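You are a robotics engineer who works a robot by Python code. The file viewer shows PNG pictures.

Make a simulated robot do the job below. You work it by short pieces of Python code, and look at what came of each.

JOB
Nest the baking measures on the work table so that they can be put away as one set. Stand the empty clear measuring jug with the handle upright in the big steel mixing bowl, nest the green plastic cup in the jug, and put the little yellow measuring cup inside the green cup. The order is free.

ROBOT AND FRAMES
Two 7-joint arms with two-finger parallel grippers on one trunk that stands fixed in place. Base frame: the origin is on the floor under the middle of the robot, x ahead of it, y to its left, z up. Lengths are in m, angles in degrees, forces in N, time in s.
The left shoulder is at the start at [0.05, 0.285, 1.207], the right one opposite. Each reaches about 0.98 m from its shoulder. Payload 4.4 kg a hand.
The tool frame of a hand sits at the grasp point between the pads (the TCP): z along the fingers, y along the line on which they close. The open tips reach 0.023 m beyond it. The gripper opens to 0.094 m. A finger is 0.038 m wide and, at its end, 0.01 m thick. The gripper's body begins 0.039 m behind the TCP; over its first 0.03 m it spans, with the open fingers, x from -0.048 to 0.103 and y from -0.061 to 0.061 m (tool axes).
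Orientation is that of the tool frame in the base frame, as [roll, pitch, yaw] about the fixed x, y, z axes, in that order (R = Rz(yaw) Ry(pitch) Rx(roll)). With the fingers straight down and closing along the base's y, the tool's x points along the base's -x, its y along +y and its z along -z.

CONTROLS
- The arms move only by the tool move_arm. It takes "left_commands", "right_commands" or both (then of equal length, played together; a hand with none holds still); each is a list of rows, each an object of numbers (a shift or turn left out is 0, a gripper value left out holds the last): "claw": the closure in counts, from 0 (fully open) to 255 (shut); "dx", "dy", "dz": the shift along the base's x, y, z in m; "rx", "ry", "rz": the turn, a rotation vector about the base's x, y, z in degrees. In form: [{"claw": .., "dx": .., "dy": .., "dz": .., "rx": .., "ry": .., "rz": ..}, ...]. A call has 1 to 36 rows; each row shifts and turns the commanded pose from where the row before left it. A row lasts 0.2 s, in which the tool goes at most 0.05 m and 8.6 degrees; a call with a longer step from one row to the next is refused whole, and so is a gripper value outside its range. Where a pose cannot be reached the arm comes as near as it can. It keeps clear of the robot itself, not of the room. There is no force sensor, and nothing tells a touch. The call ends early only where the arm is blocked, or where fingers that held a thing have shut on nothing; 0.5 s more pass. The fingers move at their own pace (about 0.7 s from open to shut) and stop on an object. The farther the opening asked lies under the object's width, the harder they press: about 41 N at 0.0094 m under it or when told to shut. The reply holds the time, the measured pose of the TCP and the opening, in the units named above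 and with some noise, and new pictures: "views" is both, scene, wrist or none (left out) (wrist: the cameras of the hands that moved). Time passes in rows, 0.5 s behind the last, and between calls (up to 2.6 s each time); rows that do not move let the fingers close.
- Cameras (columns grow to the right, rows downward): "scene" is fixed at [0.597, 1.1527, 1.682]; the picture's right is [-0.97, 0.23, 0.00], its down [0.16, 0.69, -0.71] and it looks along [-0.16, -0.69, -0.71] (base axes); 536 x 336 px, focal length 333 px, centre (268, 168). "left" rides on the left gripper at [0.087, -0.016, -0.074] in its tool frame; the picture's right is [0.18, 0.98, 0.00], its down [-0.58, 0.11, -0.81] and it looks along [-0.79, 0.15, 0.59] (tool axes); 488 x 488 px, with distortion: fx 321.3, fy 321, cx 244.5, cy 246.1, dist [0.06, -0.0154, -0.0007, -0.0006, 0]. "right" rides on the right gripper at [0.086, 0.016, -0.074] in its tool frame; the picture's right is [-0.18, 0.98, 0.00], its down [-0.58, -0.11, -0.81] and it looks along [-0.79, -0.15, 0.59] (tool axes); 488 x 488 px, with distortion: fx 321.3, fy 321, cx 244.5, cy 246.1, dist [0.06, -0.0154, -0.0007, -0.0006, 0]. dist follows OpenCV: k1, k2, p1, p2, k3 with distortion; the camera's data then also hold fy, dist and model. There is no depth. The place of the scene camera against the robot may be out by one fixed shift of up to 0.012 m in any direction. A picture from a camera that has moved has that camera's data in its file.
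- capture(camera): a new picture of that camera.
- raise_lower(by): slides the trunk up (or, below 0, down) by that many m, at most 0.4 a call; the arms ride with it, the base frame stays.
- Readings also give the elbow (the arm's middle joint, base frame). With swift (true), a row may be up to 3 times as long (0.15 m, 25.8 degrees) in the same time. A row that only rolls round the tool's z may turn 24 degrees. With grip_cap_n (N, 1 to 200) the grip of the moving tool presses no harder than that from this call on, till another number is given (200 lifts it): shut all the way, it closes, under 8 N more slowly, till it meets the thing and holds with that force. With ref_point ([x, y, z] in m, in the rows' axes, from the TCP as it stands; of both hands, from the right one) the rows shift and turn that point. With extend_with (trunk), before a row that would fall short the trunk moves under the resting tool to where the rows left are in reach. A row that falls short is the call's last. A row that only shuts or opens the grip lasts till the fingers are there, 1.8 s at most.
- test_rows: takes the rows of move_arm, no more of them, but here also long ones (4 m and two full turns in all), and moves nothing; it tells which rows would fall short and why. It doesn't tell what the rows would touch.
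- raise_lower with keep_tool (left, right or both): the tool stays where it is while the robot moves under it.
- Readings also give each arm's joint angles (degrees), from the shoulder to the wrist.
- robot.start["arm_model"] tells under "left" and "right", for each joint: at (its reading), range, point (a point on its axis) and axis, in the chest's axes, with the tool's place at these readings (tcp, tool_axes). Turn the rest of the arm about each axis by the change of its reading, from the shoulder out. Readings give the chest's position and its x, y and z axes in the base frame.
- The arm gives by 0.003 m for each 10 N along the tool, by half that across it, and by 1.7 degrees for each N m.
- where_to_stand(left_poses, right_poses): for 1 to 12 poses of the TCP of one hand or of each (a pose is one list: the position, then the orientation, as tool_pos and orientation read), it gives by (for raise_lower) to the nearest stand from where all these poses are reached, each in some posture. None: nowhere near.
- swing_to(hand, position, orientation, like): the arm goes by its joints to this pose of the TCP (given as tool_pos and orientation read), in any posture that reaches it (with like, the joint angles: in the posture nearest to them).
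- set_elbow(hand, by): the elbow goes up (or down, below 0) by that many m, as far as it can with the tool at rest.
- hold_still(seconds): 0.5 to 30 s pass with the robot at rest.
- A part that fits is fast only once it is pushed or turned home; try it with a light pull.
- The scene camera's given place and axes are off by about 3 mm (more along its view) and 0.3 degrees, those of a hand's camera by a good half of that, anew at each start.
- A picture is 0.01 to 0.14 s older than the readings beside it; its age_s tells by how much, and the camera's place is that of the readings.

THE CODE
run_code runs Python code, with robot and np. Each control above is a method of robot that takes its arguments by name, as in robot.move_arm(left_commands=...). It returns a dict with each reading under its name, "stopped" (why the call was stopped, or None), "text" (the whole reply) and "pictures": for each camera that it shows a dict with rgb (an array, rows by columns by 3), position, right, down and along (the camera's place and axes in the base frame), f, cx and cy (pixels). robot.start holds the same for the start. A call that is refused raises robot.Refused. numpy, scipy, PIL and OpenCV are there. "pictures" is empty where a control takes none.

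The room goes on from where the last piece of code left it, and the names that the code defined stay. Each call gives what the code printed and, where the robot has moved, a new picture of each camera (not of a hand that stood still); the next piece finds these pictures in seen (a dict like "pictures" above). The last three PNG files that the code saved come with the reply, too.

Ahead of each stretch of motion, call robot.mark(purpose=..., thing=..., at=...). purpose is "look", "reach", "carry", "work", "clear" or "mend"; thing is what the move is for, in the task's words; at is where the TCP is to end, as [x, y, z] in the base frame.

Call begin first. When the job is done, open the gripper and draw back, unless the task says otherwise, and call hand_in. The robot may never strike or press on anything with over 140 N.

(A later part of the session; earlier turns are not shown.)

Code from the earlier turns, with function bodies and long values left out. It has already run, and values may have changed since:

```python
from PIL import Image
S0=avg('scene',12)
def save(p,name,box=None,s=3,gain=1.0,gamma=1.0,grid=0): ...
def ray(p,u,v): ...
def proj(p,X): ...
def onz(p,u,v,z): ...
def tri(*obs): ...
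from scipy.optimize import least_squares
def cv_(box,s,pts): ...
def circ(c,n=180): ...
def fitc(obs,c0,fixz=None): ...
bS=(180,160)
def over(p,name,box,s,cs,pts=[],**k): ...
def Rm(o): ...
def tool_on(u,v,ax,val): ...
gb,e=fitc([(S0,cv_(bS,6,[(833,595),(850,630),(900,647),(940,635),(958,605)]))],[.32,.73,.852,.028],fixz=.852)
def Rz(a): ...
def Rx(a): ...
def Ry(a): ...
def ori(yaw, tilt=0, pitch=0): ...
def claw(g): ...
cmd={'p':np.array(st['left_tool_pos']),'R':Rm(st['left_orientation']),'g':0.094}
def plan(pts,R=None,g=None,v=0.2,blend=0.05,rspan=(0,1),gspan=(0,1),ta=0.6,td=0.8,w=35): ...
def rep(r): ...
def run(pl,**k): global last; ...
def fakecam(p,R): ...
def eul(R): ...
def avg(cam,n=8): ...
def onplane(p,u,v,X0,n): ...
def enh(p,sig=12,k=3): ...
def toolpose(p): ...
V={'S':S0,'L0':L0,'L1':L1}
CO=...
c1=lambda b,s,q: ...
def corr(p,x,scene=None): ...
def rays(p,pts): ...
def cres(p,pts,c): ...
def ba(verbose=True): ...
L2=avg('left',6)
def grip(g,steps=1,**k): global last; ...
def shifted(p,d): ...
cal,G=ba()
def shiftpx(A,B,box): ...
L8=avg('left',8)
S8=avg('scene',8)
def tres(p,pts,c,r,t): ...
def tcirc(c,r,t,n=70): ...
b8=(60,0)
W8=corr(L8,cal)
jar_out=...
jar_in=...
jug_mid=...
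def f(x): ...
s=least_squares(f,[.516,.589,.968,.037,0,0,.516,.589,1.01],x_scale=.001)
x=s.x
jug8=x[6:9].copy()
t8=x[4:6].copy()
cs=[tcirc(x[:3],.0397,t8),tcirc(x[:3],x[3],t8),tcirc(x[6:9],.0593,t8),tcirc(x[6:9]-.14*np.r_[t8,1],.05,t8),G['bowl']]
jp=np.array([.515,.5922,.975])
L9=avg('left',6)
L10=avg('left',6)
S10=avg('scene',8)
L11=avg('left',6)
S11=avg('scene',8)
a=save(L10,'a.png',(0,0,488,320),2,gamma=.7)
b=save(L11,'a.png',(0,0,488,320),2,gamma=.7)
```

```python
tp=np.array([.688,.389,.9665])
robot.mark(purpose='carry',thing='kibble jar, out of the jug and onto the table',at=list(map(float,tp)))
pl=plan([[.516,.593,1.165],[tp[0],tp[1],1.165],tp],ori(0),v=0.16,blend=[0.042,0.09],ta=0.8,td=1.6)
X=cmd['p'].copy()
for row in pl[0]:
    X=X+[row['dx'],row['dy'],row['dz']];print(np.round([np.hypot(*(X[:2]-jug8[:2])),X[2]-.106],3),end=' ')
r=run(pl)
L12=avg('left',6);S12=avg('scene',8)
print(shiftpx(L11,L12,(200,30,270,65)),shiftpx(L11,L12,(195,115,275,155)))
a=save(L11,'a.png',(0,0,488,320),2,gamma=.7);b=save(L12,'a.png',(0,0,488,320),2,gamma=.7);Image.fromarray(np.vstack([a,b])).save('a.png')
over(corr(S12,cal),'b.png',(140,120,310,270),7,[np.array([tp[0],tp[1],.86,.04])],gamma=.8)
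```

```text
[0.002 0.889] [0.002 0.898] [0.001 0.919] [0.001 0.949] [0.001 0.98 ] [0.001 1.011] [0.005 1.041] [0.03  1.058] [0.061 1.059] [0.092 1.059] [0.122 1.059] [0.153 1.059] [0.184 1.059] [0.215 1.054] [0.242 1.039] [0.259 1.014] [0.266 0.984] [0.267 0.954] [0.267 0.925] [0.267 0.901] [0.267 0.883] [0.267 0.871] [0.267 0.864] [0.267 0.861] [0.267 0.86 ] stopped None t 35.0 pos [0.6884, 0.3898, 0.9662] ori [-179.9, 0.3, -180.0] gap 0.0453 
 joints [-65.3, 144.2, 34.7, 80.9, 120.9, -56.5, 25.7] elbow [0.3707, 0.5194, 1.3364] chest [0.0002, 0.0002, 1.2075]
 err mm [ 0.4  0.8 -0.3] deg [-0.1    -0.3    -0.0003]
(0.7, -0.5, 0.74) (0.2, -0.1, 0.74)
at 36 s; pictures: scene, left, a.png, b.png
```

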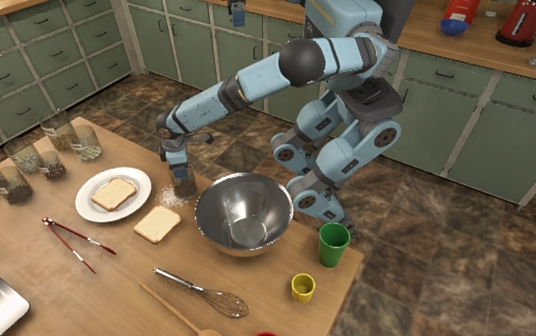

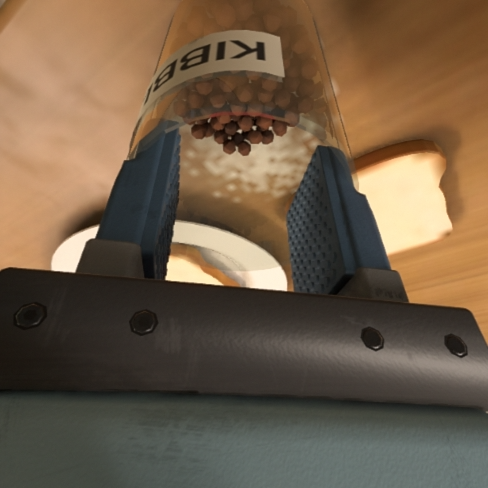

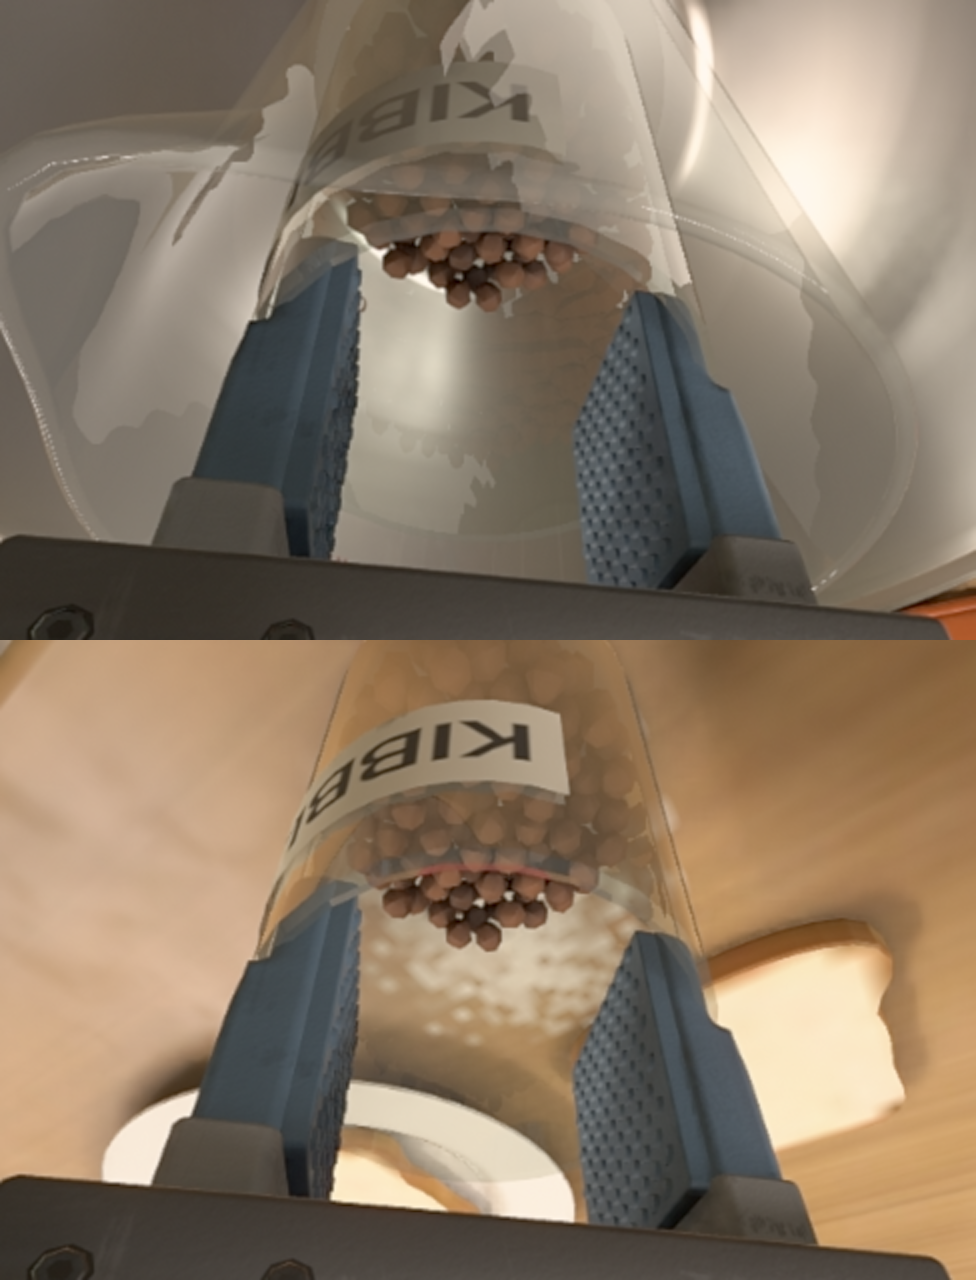

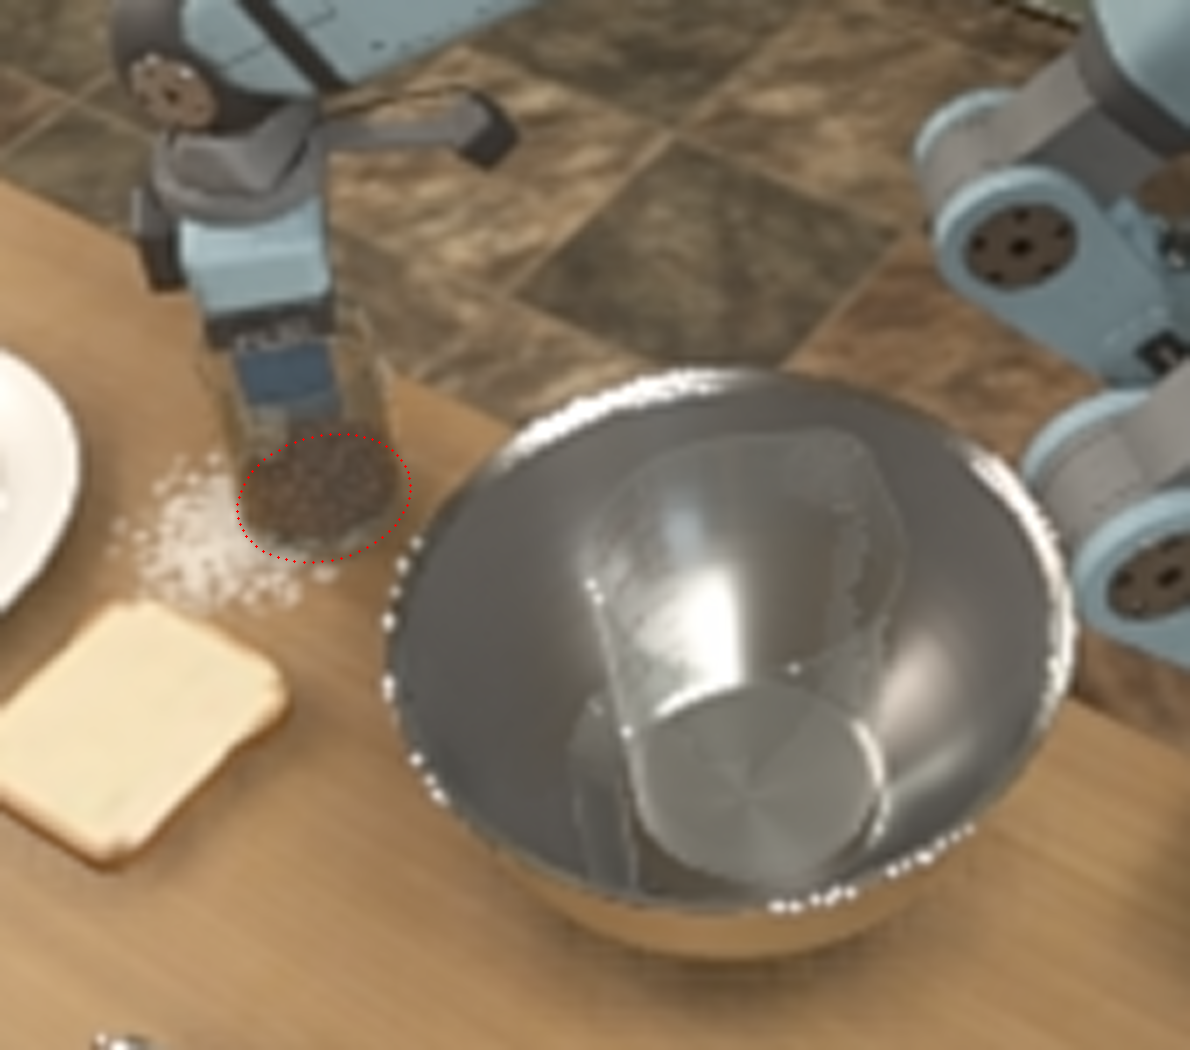

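```python
r=run(([dict(dz=-.0012),dict(dz=-.001)],dict(p=cmd['p']+[0,0,-.0022])))
robot.mark(purpose='clear',thing='kibble jar',at=[.688,.389,1.03])
r=grip(0.022)
L13=avg('left',4)
print(shiftpx(L12,L13,(200,30,270,65)),shiftpx(L12,L13,(195,115,275,155)))
Y=G['yel']
pl=plan([[.688,.389,1.09],[Y[0],Y[1],1.09],[Y[0],Y[1],.98]],ori(-42),v=0.23,blend=[.085,.075],rspan=(.12,.85))
X=cmd['p'].copy()
for row in pl[0]:
    X=X+[row['dx'],row['dy'],row['dz']];print(np.round([np.hypot(*(X[:2]-tp[:2])),np.hypot(*(X[:2]-jug8[:2])),X[2]-.023],3),end=' ')
print(robot.test_rows(left_commands=pl[0])['text'])
```

```text
stopped None t 38.7 pos [0.6884, 0.3898, 0.9662] ori [-179.9, 0.4, -180.0] gap 0.0453 
 joints [-65.3, 144.2, 34.7, 80.8, 121.0, -56.5, 25.6] elbow [0.3701, 0.5198, 1.3386] chest [-0.0001, 0.0001, 1.2076]
 err mm [0.4 0.8 1.9] deg [-0.1    -0.4    -0.0003]
stopped None t 39.7 pos [0.6876, 0.39, 0.9635] ori [-179.7, 0.1, -179.9] gap 0.0222 
 joints [-65.6, 144.2, 34.8, 80.6, 121.1, -56.6, 25.5] elbow [0.3739, 0.5188, 1.3368] chest [0.0001, 0.0001, 1.2075]
 err mm [-0.4  1.  -0.8] deg [-0.2999 -0.1003  0.0997]
(5.3, 4.8, 0.16) (1.1, 5.3, 0.66)
[0.    0.267 0.945] [0.    0.267 0.967] [0.002 0.265 1.006] [0.021 0.247 1.045] [0.059 0.209 1.064] [0.102 0.167 1.067] [0.145 0.125 1.067] [0.189 0.084 1.067] [0.232 0.049 1.067] [0.276 0.039 1.067] [0.319 0.066 1.067] [0.362 0.105 1.067] [0.406 0.146 1.067] [0.449 0.188 1.064] [0.485 0.223 1.041] [0.497 0.236 1.003] [0.498 0.236 0.973] [0.498 0.236 0.959] [0.498 0.236 0.957] every row is in reach
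at 40 s; pictures: scene, left
```

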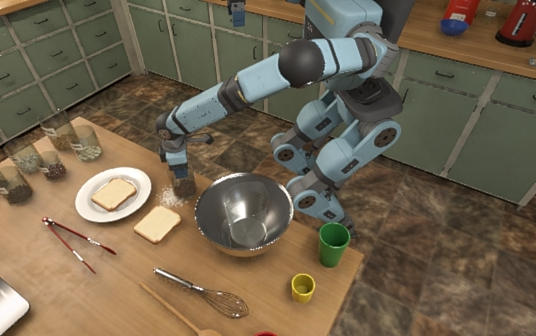

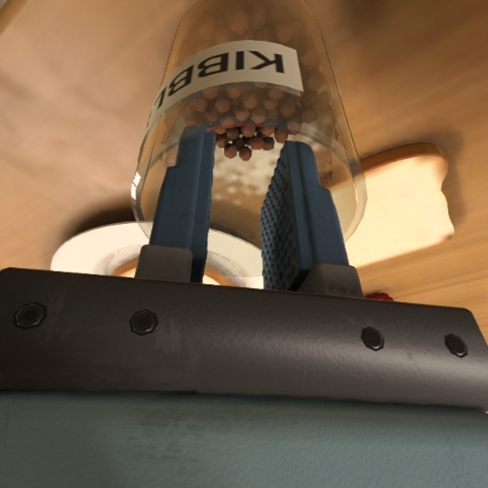

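```python
robot.mark(purpose='reach',thing='little yellow measuring cup',at=[float(Y[0]),float(Y[1]),.924])
r=run(pl)
L14=avg('left',8);S14=avg('scene',8)
over(corr(L14,cal),'a.png',(100,0,400,250),4,[Y],gamma=.8,grid=20)
over(corr(S14,cal),'b.png',(140,120,380,320),5,[Y,G['grn']],gamma=.8)
```

```text
stopped None t 43.8 pos [0.4232, 0.8089, 0.9817] ori [-179.9, -0.3, 138.1] gap 0.0222 
 joints [-15.5, 76.0, 23.4, 81.3, 75.4, -95.3, -56.1] elbow [0.0401, 0.6962, 1.1137] chest [0.0003, 0.0002, 1.2071]
 err mm [-0.4731 -1.9815  1.7   ] deg [0.1262 0.29   0.1003]
at 44 s; pictures: scene, left, a.png, b.png
```

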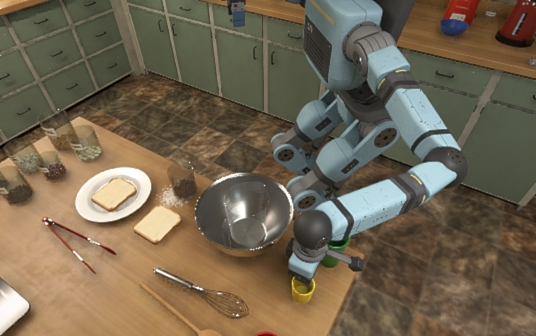

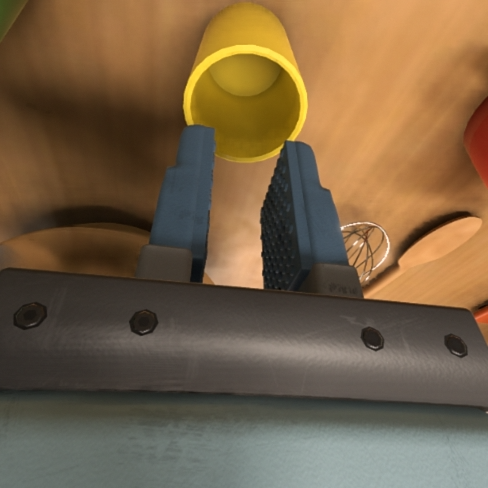

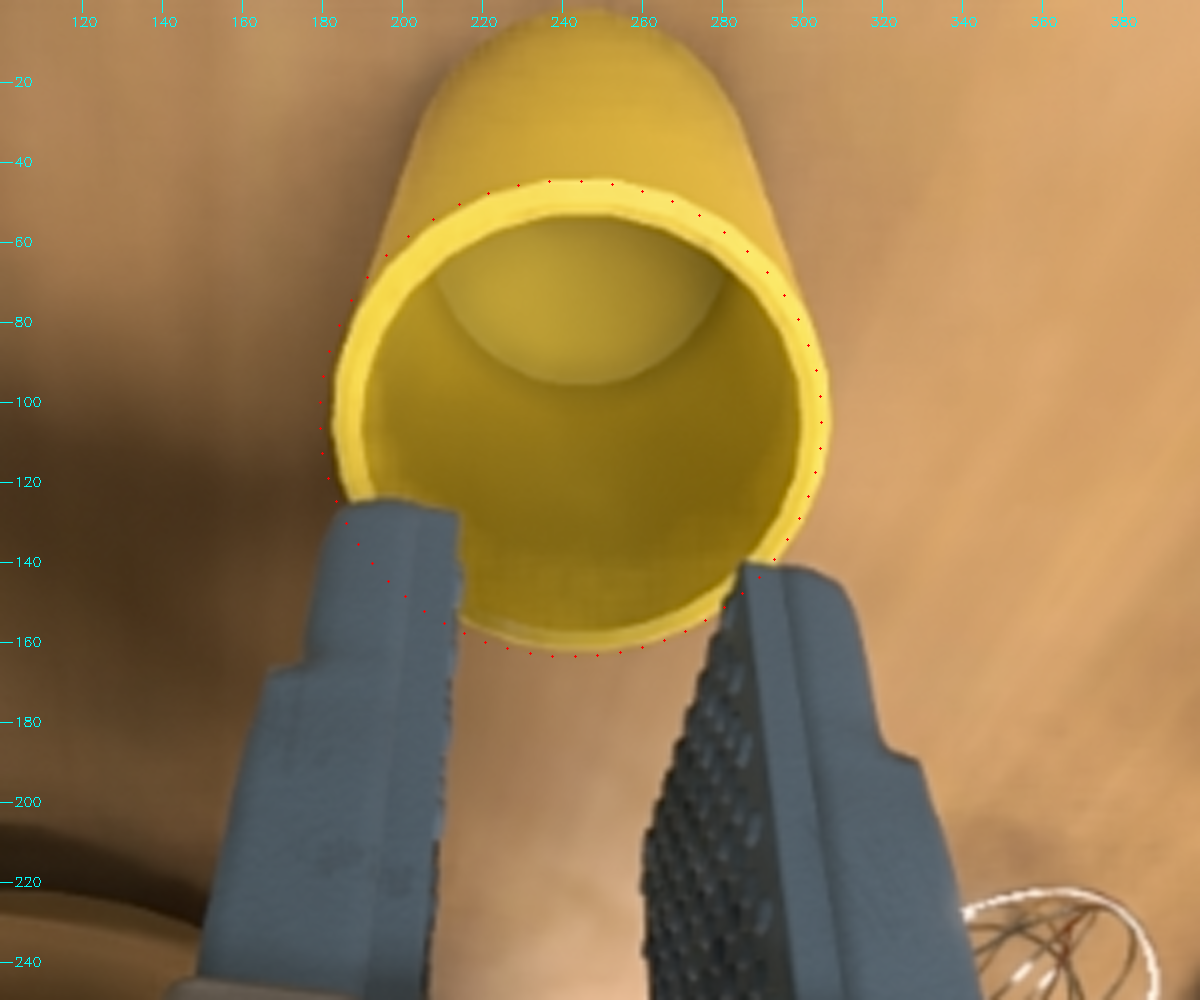

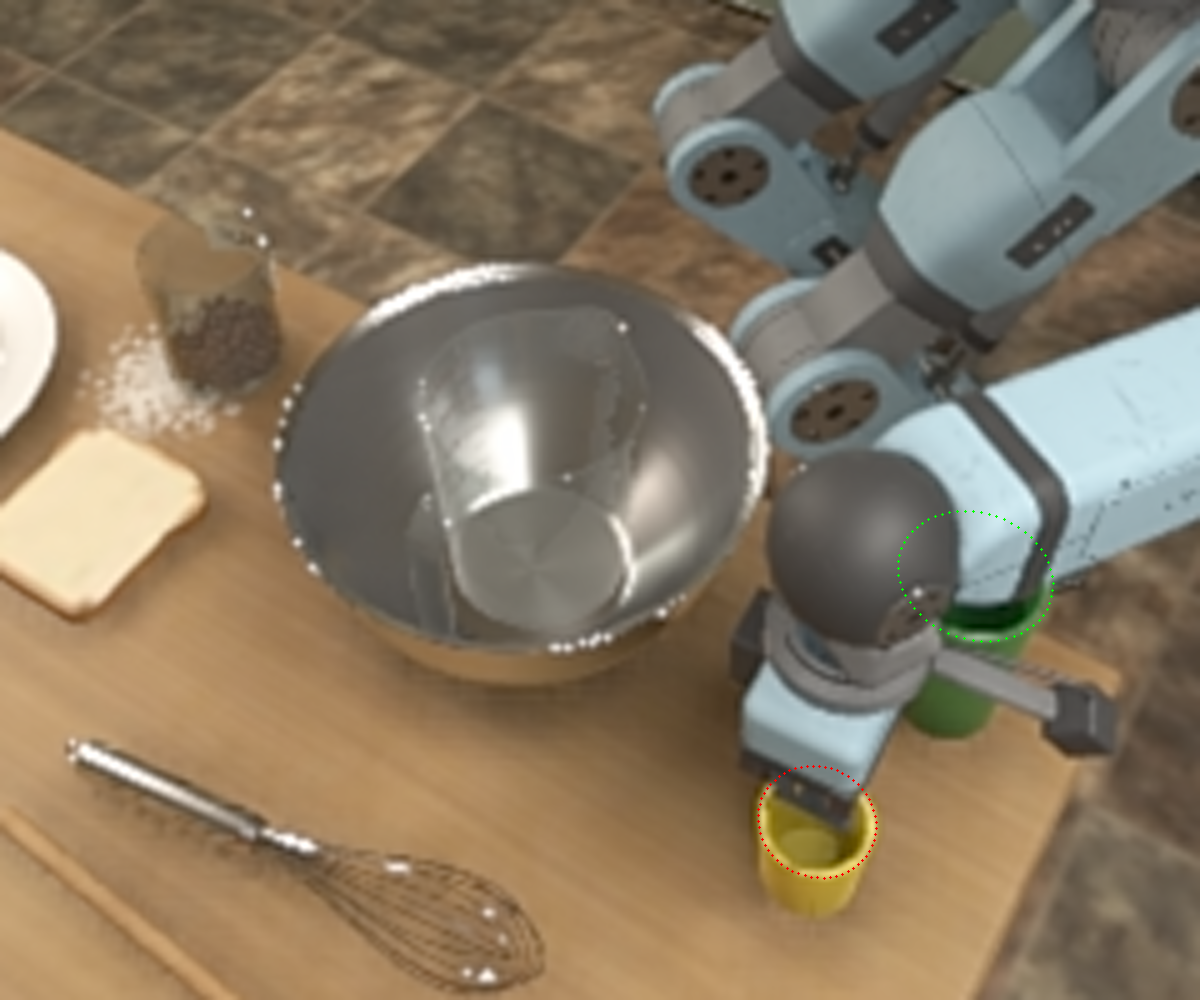

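```python
b14=(100,0)
yo=cv_(b14,4,[(580,178),(670,190),(745,235),(805,315),(831,410),(815,505),(780,560),(700,625),(580,653),(475,630),(345,495),(332,410),(350,325),(400,250),(480,198)])
yi=cv_(b14,4,[(580,215),(660,226),(725,265),(778,330),(801,420),(785,505),(750,555),(690,607),(580,631),(475,610),(378,492),(362,420),(378,342),(425,277),(495,231)])
V['L14']=L14;CO['yel'].append(('L14',yo));cal,G=ba();Y=G['yel'];W14=corr(L14,cal)
print(fitc([(W14,yi)],Y,fixz=Y[2]))
print('floor',fitc([(W14,cv_(b14,4,[(440,280),(470,335),(520,372),(580,386),(640,374),(690,338),(720,285)]))],Y,fixz=.864))
print('base',fitc([(W14,cv_(b14,4,[(430,100),(470,52),(520,20),(585,8),(650,22),(700,58),(735,110)]))],Y,fixz=.861))
print('green base',fitc([(corr(S0,cal),cv_(bS,6,[(833,595),(850,630),(900,647),(940,635),(958,605)]))],gb,fixz=.861))
```

```text
{'prior': 0.83, 'bowlS0': 0.62, 'bowlL01': 1.72, 'bowlL12': 0.48, 'bowlL53': 2.2, 'floorS0': 0.52, 'floorL01': 0.46, 'floorL52': 0.19, 'yelS0': 0.48, 'yelL01': 0.51, 'yelL142': 0.42, 'grnS0': 0.48, 'grnL01': 0.73, 'jugS0': 0.48, 'jugL01': 0.84, 'jugL12': 0.75, 'jarL00': 1.23, 'jarL11': 0.71, 'bc': 0.24, 'bread': 0.13, 'tong': 0.6, 'f': 0.79, 's': 0.71}
cal [-0.0027  0.0033  0.0024  0.0008  0.0012  0.0007 -0.0029  0.0014  0.0019
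 -0.005   0.0017  0.      0.0015  0.0001] 
sd [0.0032 0.0026 0.0026 0.0038 0.0035 0.0023 0.0006 0.0002 0.0009 0.0009
 0.0009 0.0013 0.0004 0.0007]
bowl [0.5263 0.6015 0.9863 0.1302] [0.0006 0.0003 0.0009 0.0001]
floor [0.5262 0.6014 0.8643 0.055 ] [0.0009 0.0005 0.0017 0.0003]
yel [0.4245 0.8118 0.9155 0.0285] [0.0005 0.0004 0.0011 0.0002]
grn [0.3205 0.7325 0.9761 0.0386] [0.0009 0.0007 0.0013 0.0005]
jug [0.6854 0.388  1.0057 0.0593] [0.001  0.0004 0.0013 0.0004]
jar [0.685  0.3857 0.9629 0.0394] [0.0018 0.0006 0.0026 0.0004]
bc [0.5269 0.6022 0.8613]
bread [0.8453 0.5139 0.8745]
tong [0.8883 0.5897 0.8722]
(array([0.4244, 0.8119, 0.9155, 0.0252]), np.float64(0.41618413206298643))
floor (array([0.4245, 0.8119, 0.864 , 0.0207]), np.float64(0.15694523046062642))
base (array([0.424 , 0.8121, 0.861 , 0.0242]), np.float64(0.11976147529098913))
green base (array([0.3208, 0.7321, 0.861 , 0.029 ]), np.float64(0.20454506339444292))
at 44 s; pictures: none, as the robot has not moved
```

```python
yp=np.array([.4244,.8122,.9252])
r=run(plan([yp+[0,0,.03],yp],g=0.0,gspan=(0,0.001),v=0.055,blend=.01))
L15=avg('left',4)
e=np.array(r['left_tool_pos'])-yp
if abs(e[2])<.003 and r['left_finger_gap']<.002:
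    r=grip(0.017)
L16=avg('left',4);S16=avg('scene',6)
a=save(L15,'a.png',(0,0,488,320),2,gamma=.7);b=save(L16,'a.png',(0,0,488,320),2,gamma=.7);Image.fromarray(np.vstack([a,b])).save('a.png')
over(corr(S16,cal),'b.png',(260,200,380,320),7,[Y,G['grn']],gamma=.8)
```

```text
stopped None t 45.9 pos [0.4252, 0.8122, 0.9257] ori [-180.0, -0.3, 138.1] gap 0.0 
 joints [-13.4, 74.1, 16.5, 79.1, 74.2, -89.7, -56.9] elbow [0.0431, 0.6909, 1.096] chest [0.0004, 0.0002, 1.2071]
 err mm [0.8 0.  0.5] deg [0.2005 0.2231 0.1   ]
stopped None t 51.1 pos [0.4242, 0.8127, 0.9258] ori [-180.0, -0.3, 138.1] gap 0.0124 
 joints [-13.6, 74.1, 16.7, 79.3, 74.2, -89.8, -56.8] elbow [0.0435, 0.6898, 1.0984] chest [0.0003, 0.0002, 1.2071]
 err mm [-0.2  0.5  0.6] deg [0.2005 0.2231 0.1   ]
at 51 s; pictures: scene, left, a.png, b.png
```

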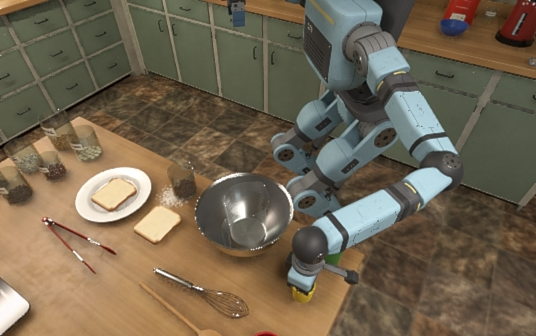

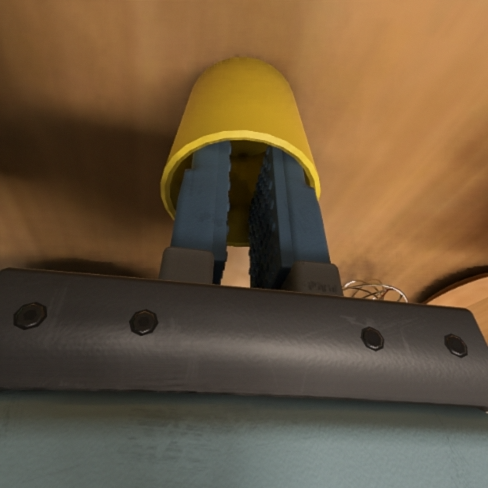

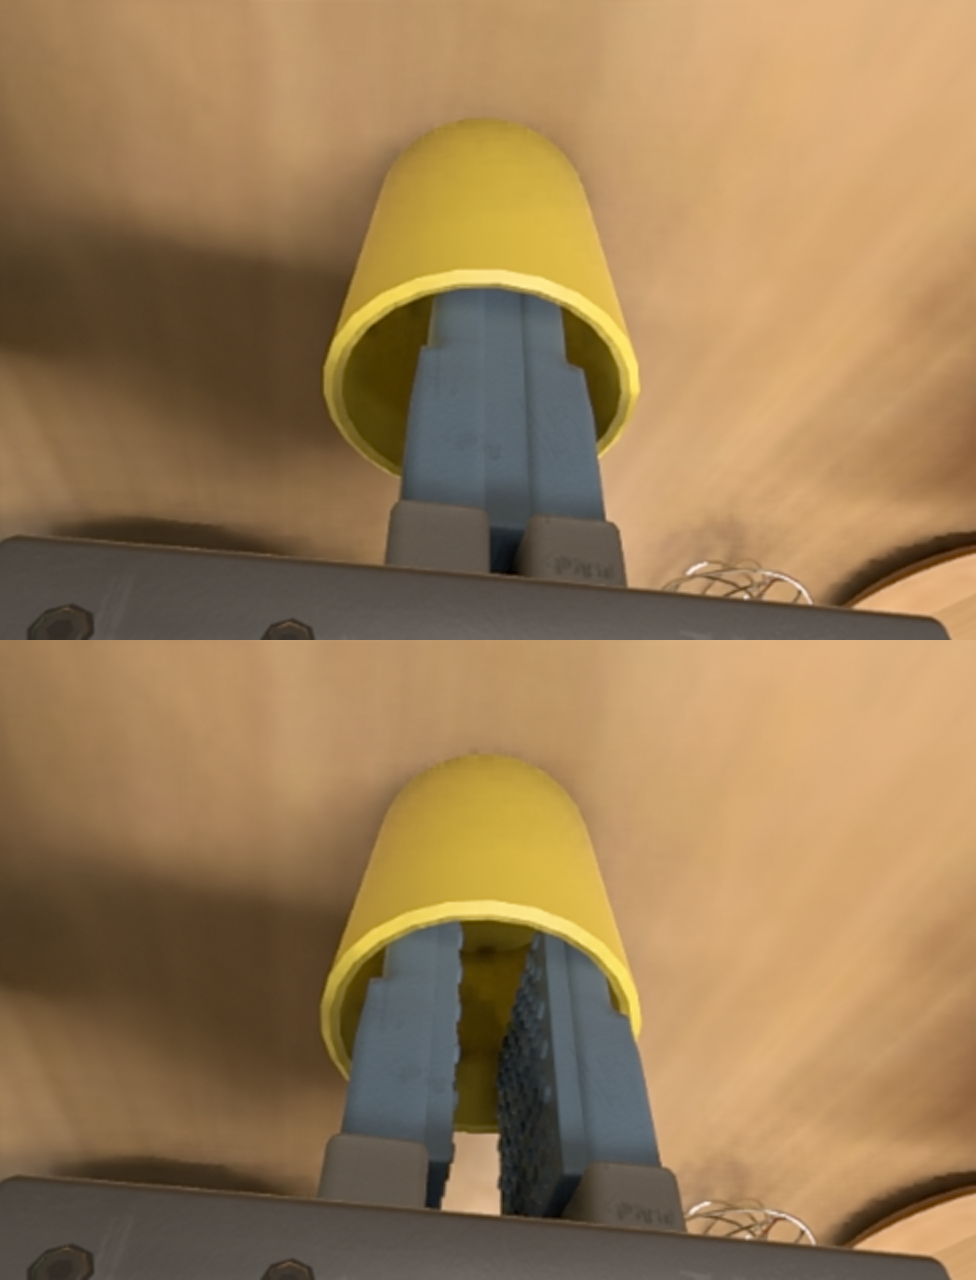

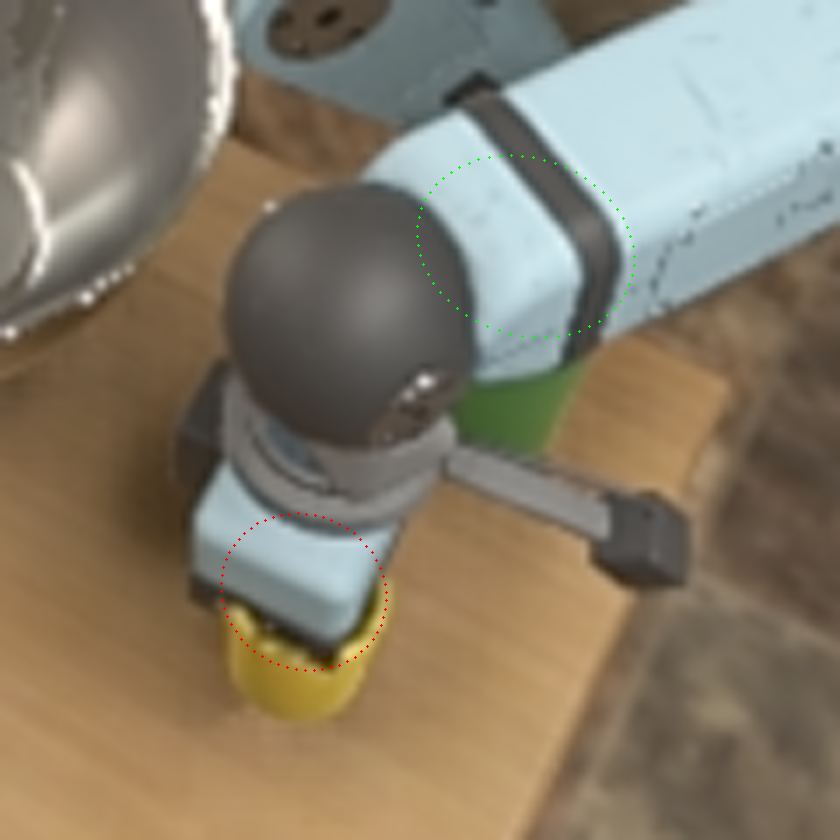

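```python
Gc=G['grn']
robot.mark(purpose='carry',thing='little yellow measuring cup',at=[float(Gc[0]),float(Gc[1]),.941])
r=run(plan([cmd['p']+[0,0,.025]],v=0.08))
L17=avg('left',3)
sh=shiftpx(L16,L17,(180,120,300,165));print(sh)
if abs(sh[1])<4 and sh[2]>.7:
    r=run(plan([[yp[0],yp[1],1.078],[Gc[0],Gc[1],1.078],[Gc[0],Gc[1],1.053]],v=0.14,blend=[.05,.024]))
L18=avg('left',6);S18=avg('scene',8)
print(shiftpx(L16,L18,(180,120,300,165)))
over(corr(L18,cal),'a.png',(100,0,400,250),4,[Gc],gamma=.8,grid=20)
tq=np.array(r['left_tool_pos'])
over(corr(S18,cal),'b.png',(270,160,390,280),8,[Gc,np.array([tq[0],tq[1],tq[2]-.065,.0242])],gamma=.8)
```

```text
stopped None t 52.4 pos [0.4245, 0.8131, 0.9494] ori [-180.0, -0.3, 138.1] gap 0.0125 
 joints [-14.4, 74.9, 19.6, 80.1, 74.7, -92.1, -56.6] elbow [0.0412, 0.691, 1.1007] chest [0.0003, 0.0002, 1.2071]
 err mm [ 0.1  0.9 -0.8] deg [0.2005 0.2231 0.1   ]
(-0.1, -0.1, 1.0)
stopped None t 55.4 pos [0.3205, 0.7318, 1.0534] ori [-179.8, 0.1, 138.0] gap 0.0126 
 joints [-45.9, 65.8, 63.6, 106.4, 77.8, -108.6, -47.6] elbow [-0.0563, 0.6761, 1.0911] chest [-0.0005, 0.001, 1.2062]
 err mm [-0.0131 -0.7275  0.4   ] deg [-0.2155  0.0595 -0.0002]
(-0.2, 0.2, 0.98)
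at 55 s; pictures: scene, left, a.png, b.png
```

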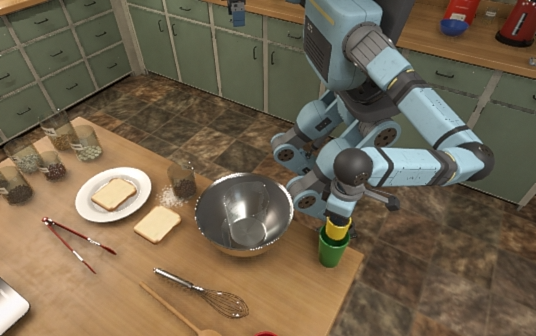

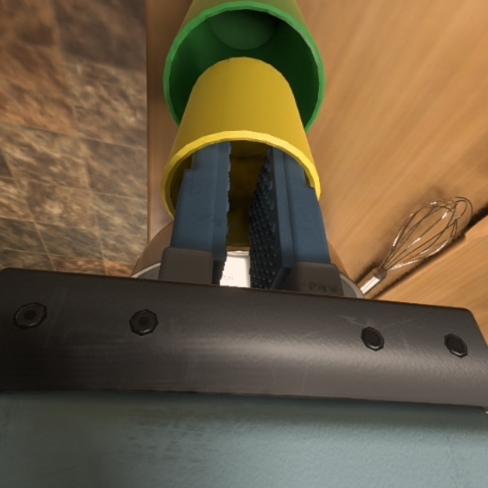

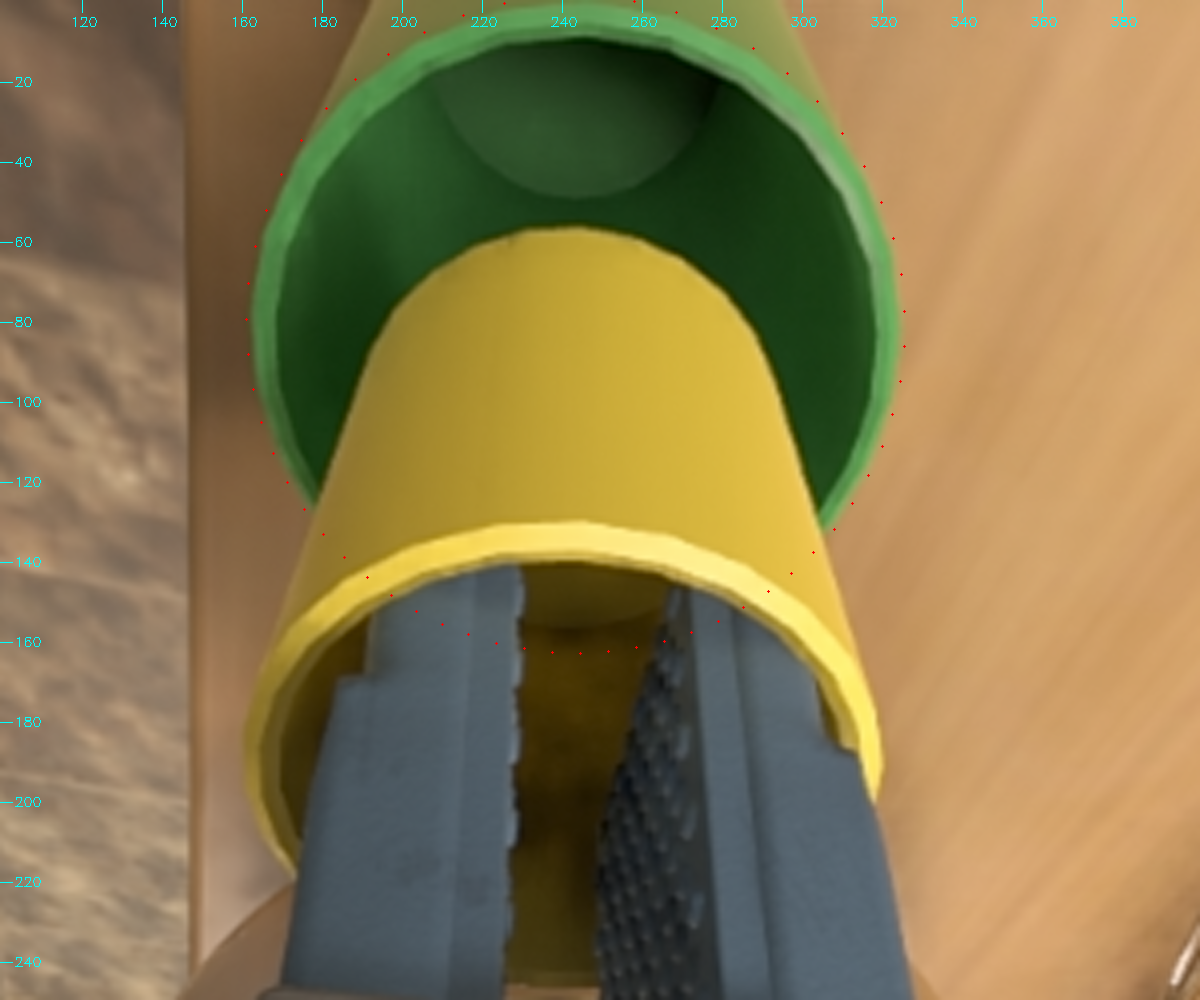

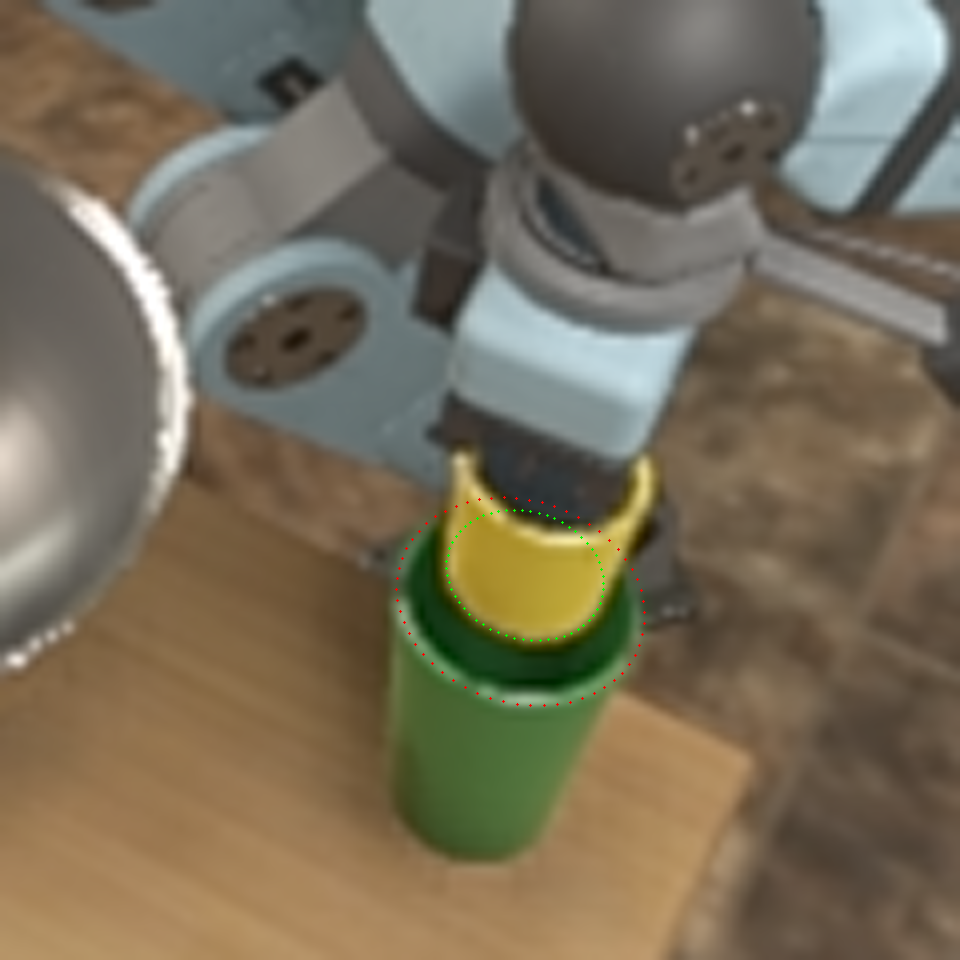

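```python
go_=cv_(b14,4,[(580,3),(680,15),(770,62),(850,150),(893,250),(900,340),(880,440),(835,522),(305,503),(265,410),(251,320),(268,215),(330,110),(410,43),(490,12)])
gi=cv_(b14,4,[(580,40),(670,53),(750,98),(825,175),(868,255),(876,335),(858,430),(822,505),(320,490),(287,410),(276,325),(290,230),(345,135),(425,76),(495,48)])
V['L18']=L18;CO['grn'].append(('L18',go_));cal,G=ba();Gc=G['grn'];W18=corr(L18,cal)
print('inner',fitc([(W18,gi)],Gc,fixz=Gc[2]))
print('floor',fitc([(W18,cv_(b14,4,[(440,95),(470,152),(520,187),(580,199),(640,184),(690,140),(715,90)]))],Gc,fixz=.864))
print('ybase',fitc([(W18,cv_(b14,4,[(375,340),(420,280),(480,241),(560,226),(640,239),(705,275),(755,335)]))],Gc,fixz=tq[2]-.0655))
print('yrim',fitc([(W18,cv_(b14,4,[(290,875),(250,790),(250,700),(300,615),(400,550),(560,521),(700,548),(810,620),(875,715),(880,785)]))],Gc,fixz=tq[2]-.0115))
print(tq)
```

```text
{'prior': 0.82, 'bowlS0': 0.63, 'bowlL01': 1.72, 'bowlL12': 0.5, 'bowlL53': 2.18, 'floorS0': 0.5, 'floorL01': 0.45, 'floorL52': 0.19, 'yelS0': 0.48, 'yelL01': 0.53, 'yelL142': 0.42, 'grnS0': 0.44, 'grnL01': 0.9, 'grnL182': 0.42, 'jugS0': 0.49, 'jugL01': 0.85, 'jugL12': 0.76, 'jarL00': 1.23, 'jarL11': 0.72, 'bc': 0.23, 'bread': 0.11, 'tong': 0.61, 'f': 0.76, 's': 0.71}
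cal [-0.0025  0.0033  0.0023  0.001   0.0014  0.0011 -0.0028  0.0014  0.0017
 -0.0049  0.0017 -0.0003  0.0016  0.0001] 
sd [0.0031 0.0026 0.0026 0.0038 0.0034 0.0021 0.0006 0.0002 0.0009 0.0009
 0.0009 0.0012 0.0004 0.0006]
bowl [0.5262 0.6015 0.9865 0.1303] [0.0005 0.0003 0.0009 0.0001]
floor [0.5262 0.6014 0.8642 0.055 ] [0.0009 0.0005 0.0017 0.0003]
yel [0.4245 0.8118 0.9154 0.0286] [0.0005 0.0004 0.0011 0.0002]
grn [0.3206 0.7325 0.9755 0.0383] [0.0005 0.0004 0.0009 0.0002]
jug [0.6853 0.388  1.0058 0.0593] [0.001  0.0004 0.0013 0.0004]
jar [0.6849 0.3856 0.963  0.0394] [0.0018 0.0006 0.0026 0.0004]
bc [0.5269 0.6022 0.8612]
bread [0.8451 0.5139 0.8746]
tong [0.8881 0.5896 0.8723]
inner (array([0.3205, 0.7323, 0.9755, 0.0354]), np.float64(0.42233446434182675))
floor (array([0.3213, 0.7316, 0.864 , 0.0257]), np.float64(0.25907678228722114))
ybase (array([0.32  , 0.7316, 0.9879, 0.0241]), np.float64(0.09659476507489884))
yrim (array([0.3206, 0.7311, 1.0419, 0.0288]), np.float64(0.6493807127813558))
[0.3205 0.7318 1.0534]
at 55 s; pictures: none, as the robot has not moved
```

```python
gq=np.array([.3208,.7326,.9395])
r=run(plan([gq],v=0.08,td=1.2))
L19=avg('left',4);S19=avg('scene',6)
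over(corr(L19,cal),'a.png',(60,0,430,300),3,[Gc],gamma=.7,grid=20)
over(corr(S19,cal),'b.png',(270,160,390,280),8,[Gc,np.array([.3208,.7321,.861,.029])],gamma=.8)
```

```text
stopped None t 58.2 pos [0.3221, 0.7335, 0.9377] ori [-179.8, 0.1, 138.0] gap 0.0127 
 joints [-46.7, 62.5, 50.3, 104.4, 72.3, -94.6, -49.1] elbow [-0.0732, 0.6648, 1.0769] chest [-0.0001, 0.0005, 1.2084]
 err mm [ 1.3  0.9 -1.8] deg [-0.2155  0.0595 -0.0002]
at 58 s; pictures: scene, left, a.png, b.png
```

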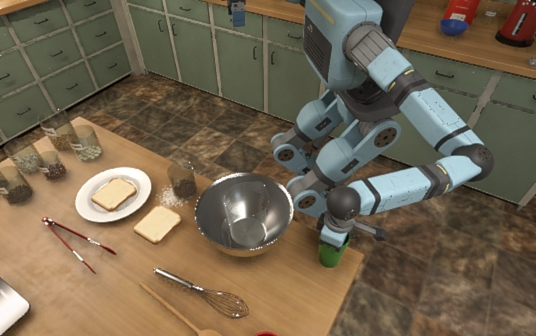

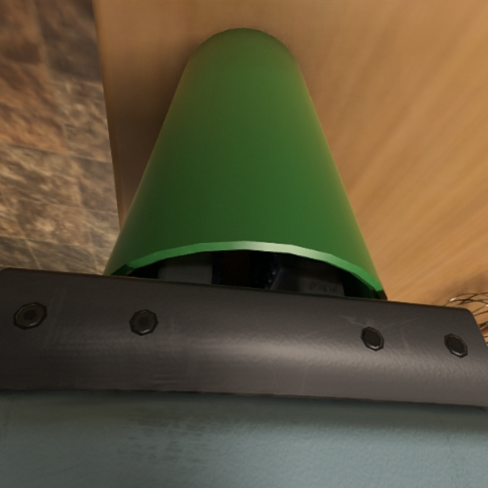

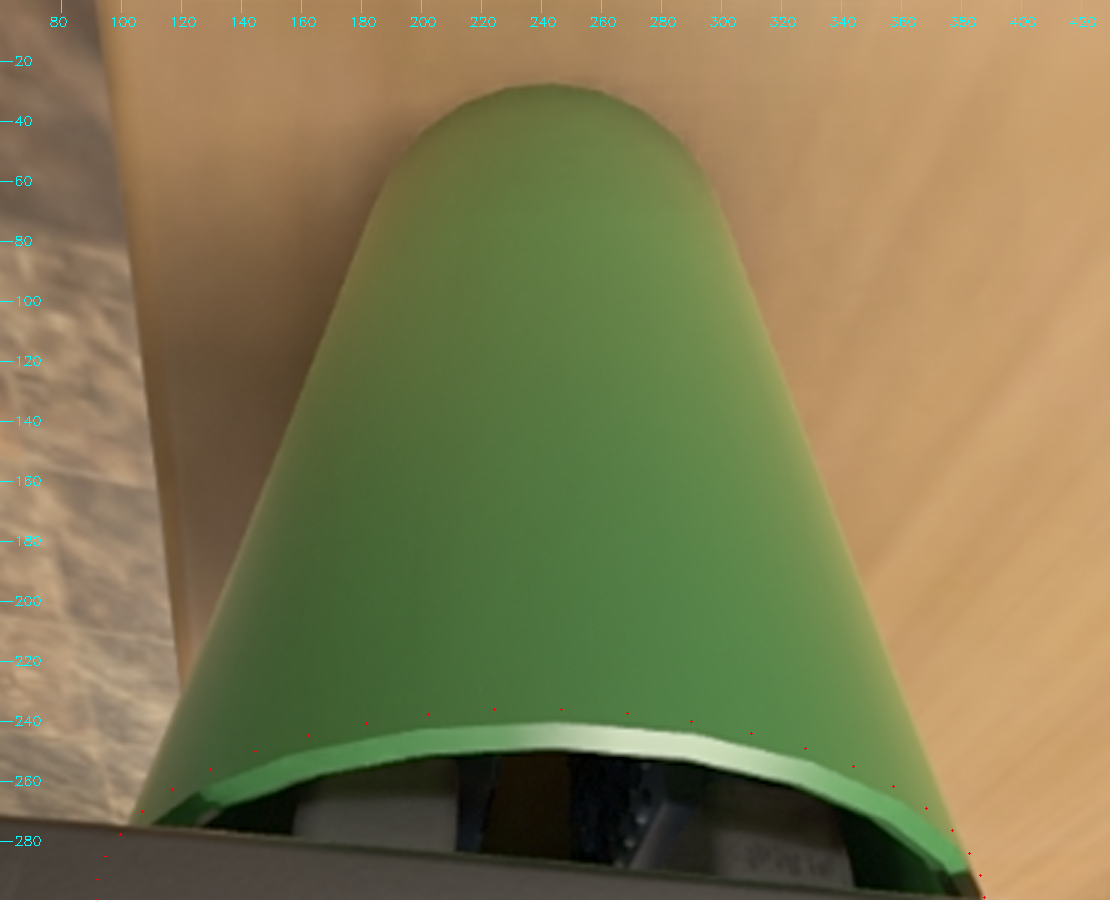

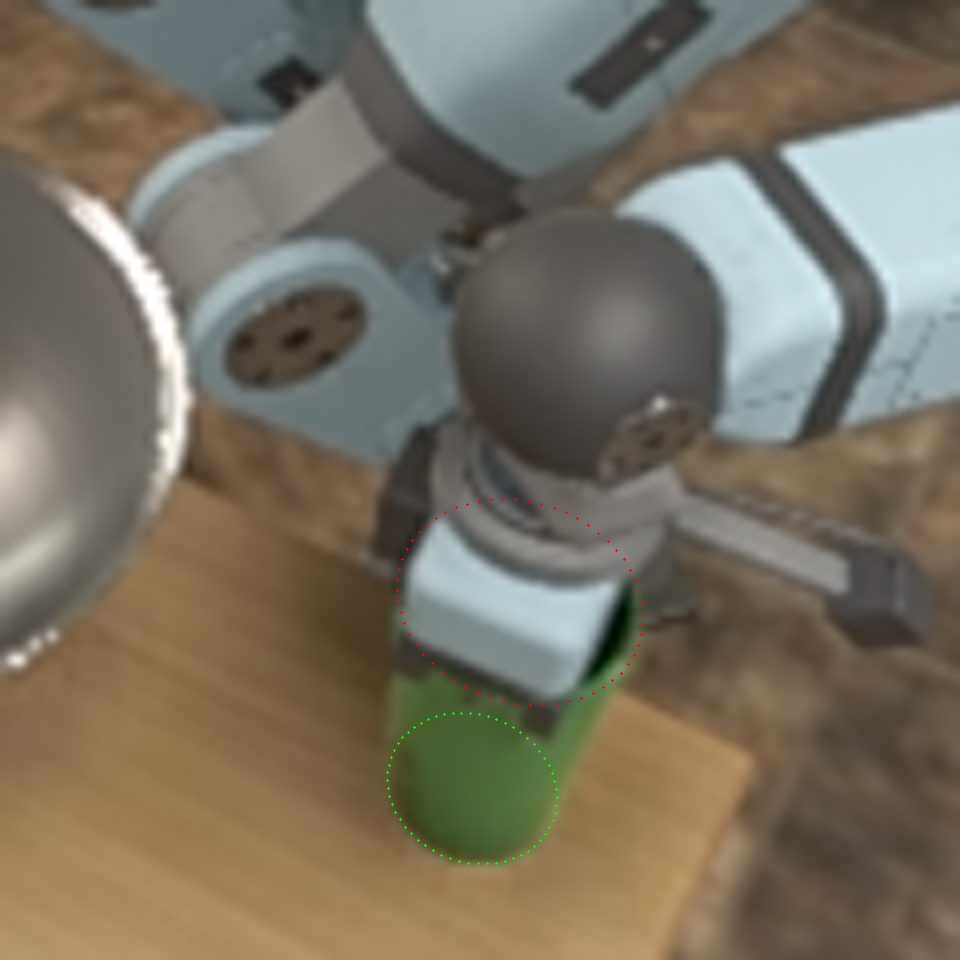

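```python
robot.mark(purpose='clear',thing='little yellow measuring cup',at=list(map(float,gq)))
r=grip(0.0)
g2=np.array([.3208,.7325,.9825])
robot.mark(purpose='reach',thing='green plastic cup',at=list(map(float,g2)))
r=run(plan([g2],g=0.022,gspan=(.55,1),v=0.06))
L20=avg('left',6)
over(corr(L20,cal),'a.png',(60,0,430,300),3,[Gc],gamma=.55,grid=20)
```

```text
stopped None t 59.2 pos [0.3222, 0.7335, 0.9377] ori [-179.8, 0.1, 138.0] gap 0.0 
 joints [-46.7, 62.5, 50.2, 104.3, 72.3, -94.6, -49.1] elbow [-0.0711, 0.6648, 1.0735] chest [-0.0001, 0.0004, 1.2084]
 err mm [ 1.4  0.9 -1.8] deg [-0.2155  0.0595 -0.0002]
stopped None t 61.1 pos [0.3211, 0.7329, 0.982] ori [-179.9, 0.2, 138.0] gap 0.0216 
 joints [-47.4, 63.4, 56.2, 105.8, 74.5, -99.8, -48.7] elbow [-0.0714, 0.6666, 1.0819] chest [0.0001, -0.0001, 1.2068]
 err mm [ 0.3  0.4 -0.5] deg [-0.2081 -0.0817 -0.0002]
at 61 s; pictures: scene, left, a.png
```

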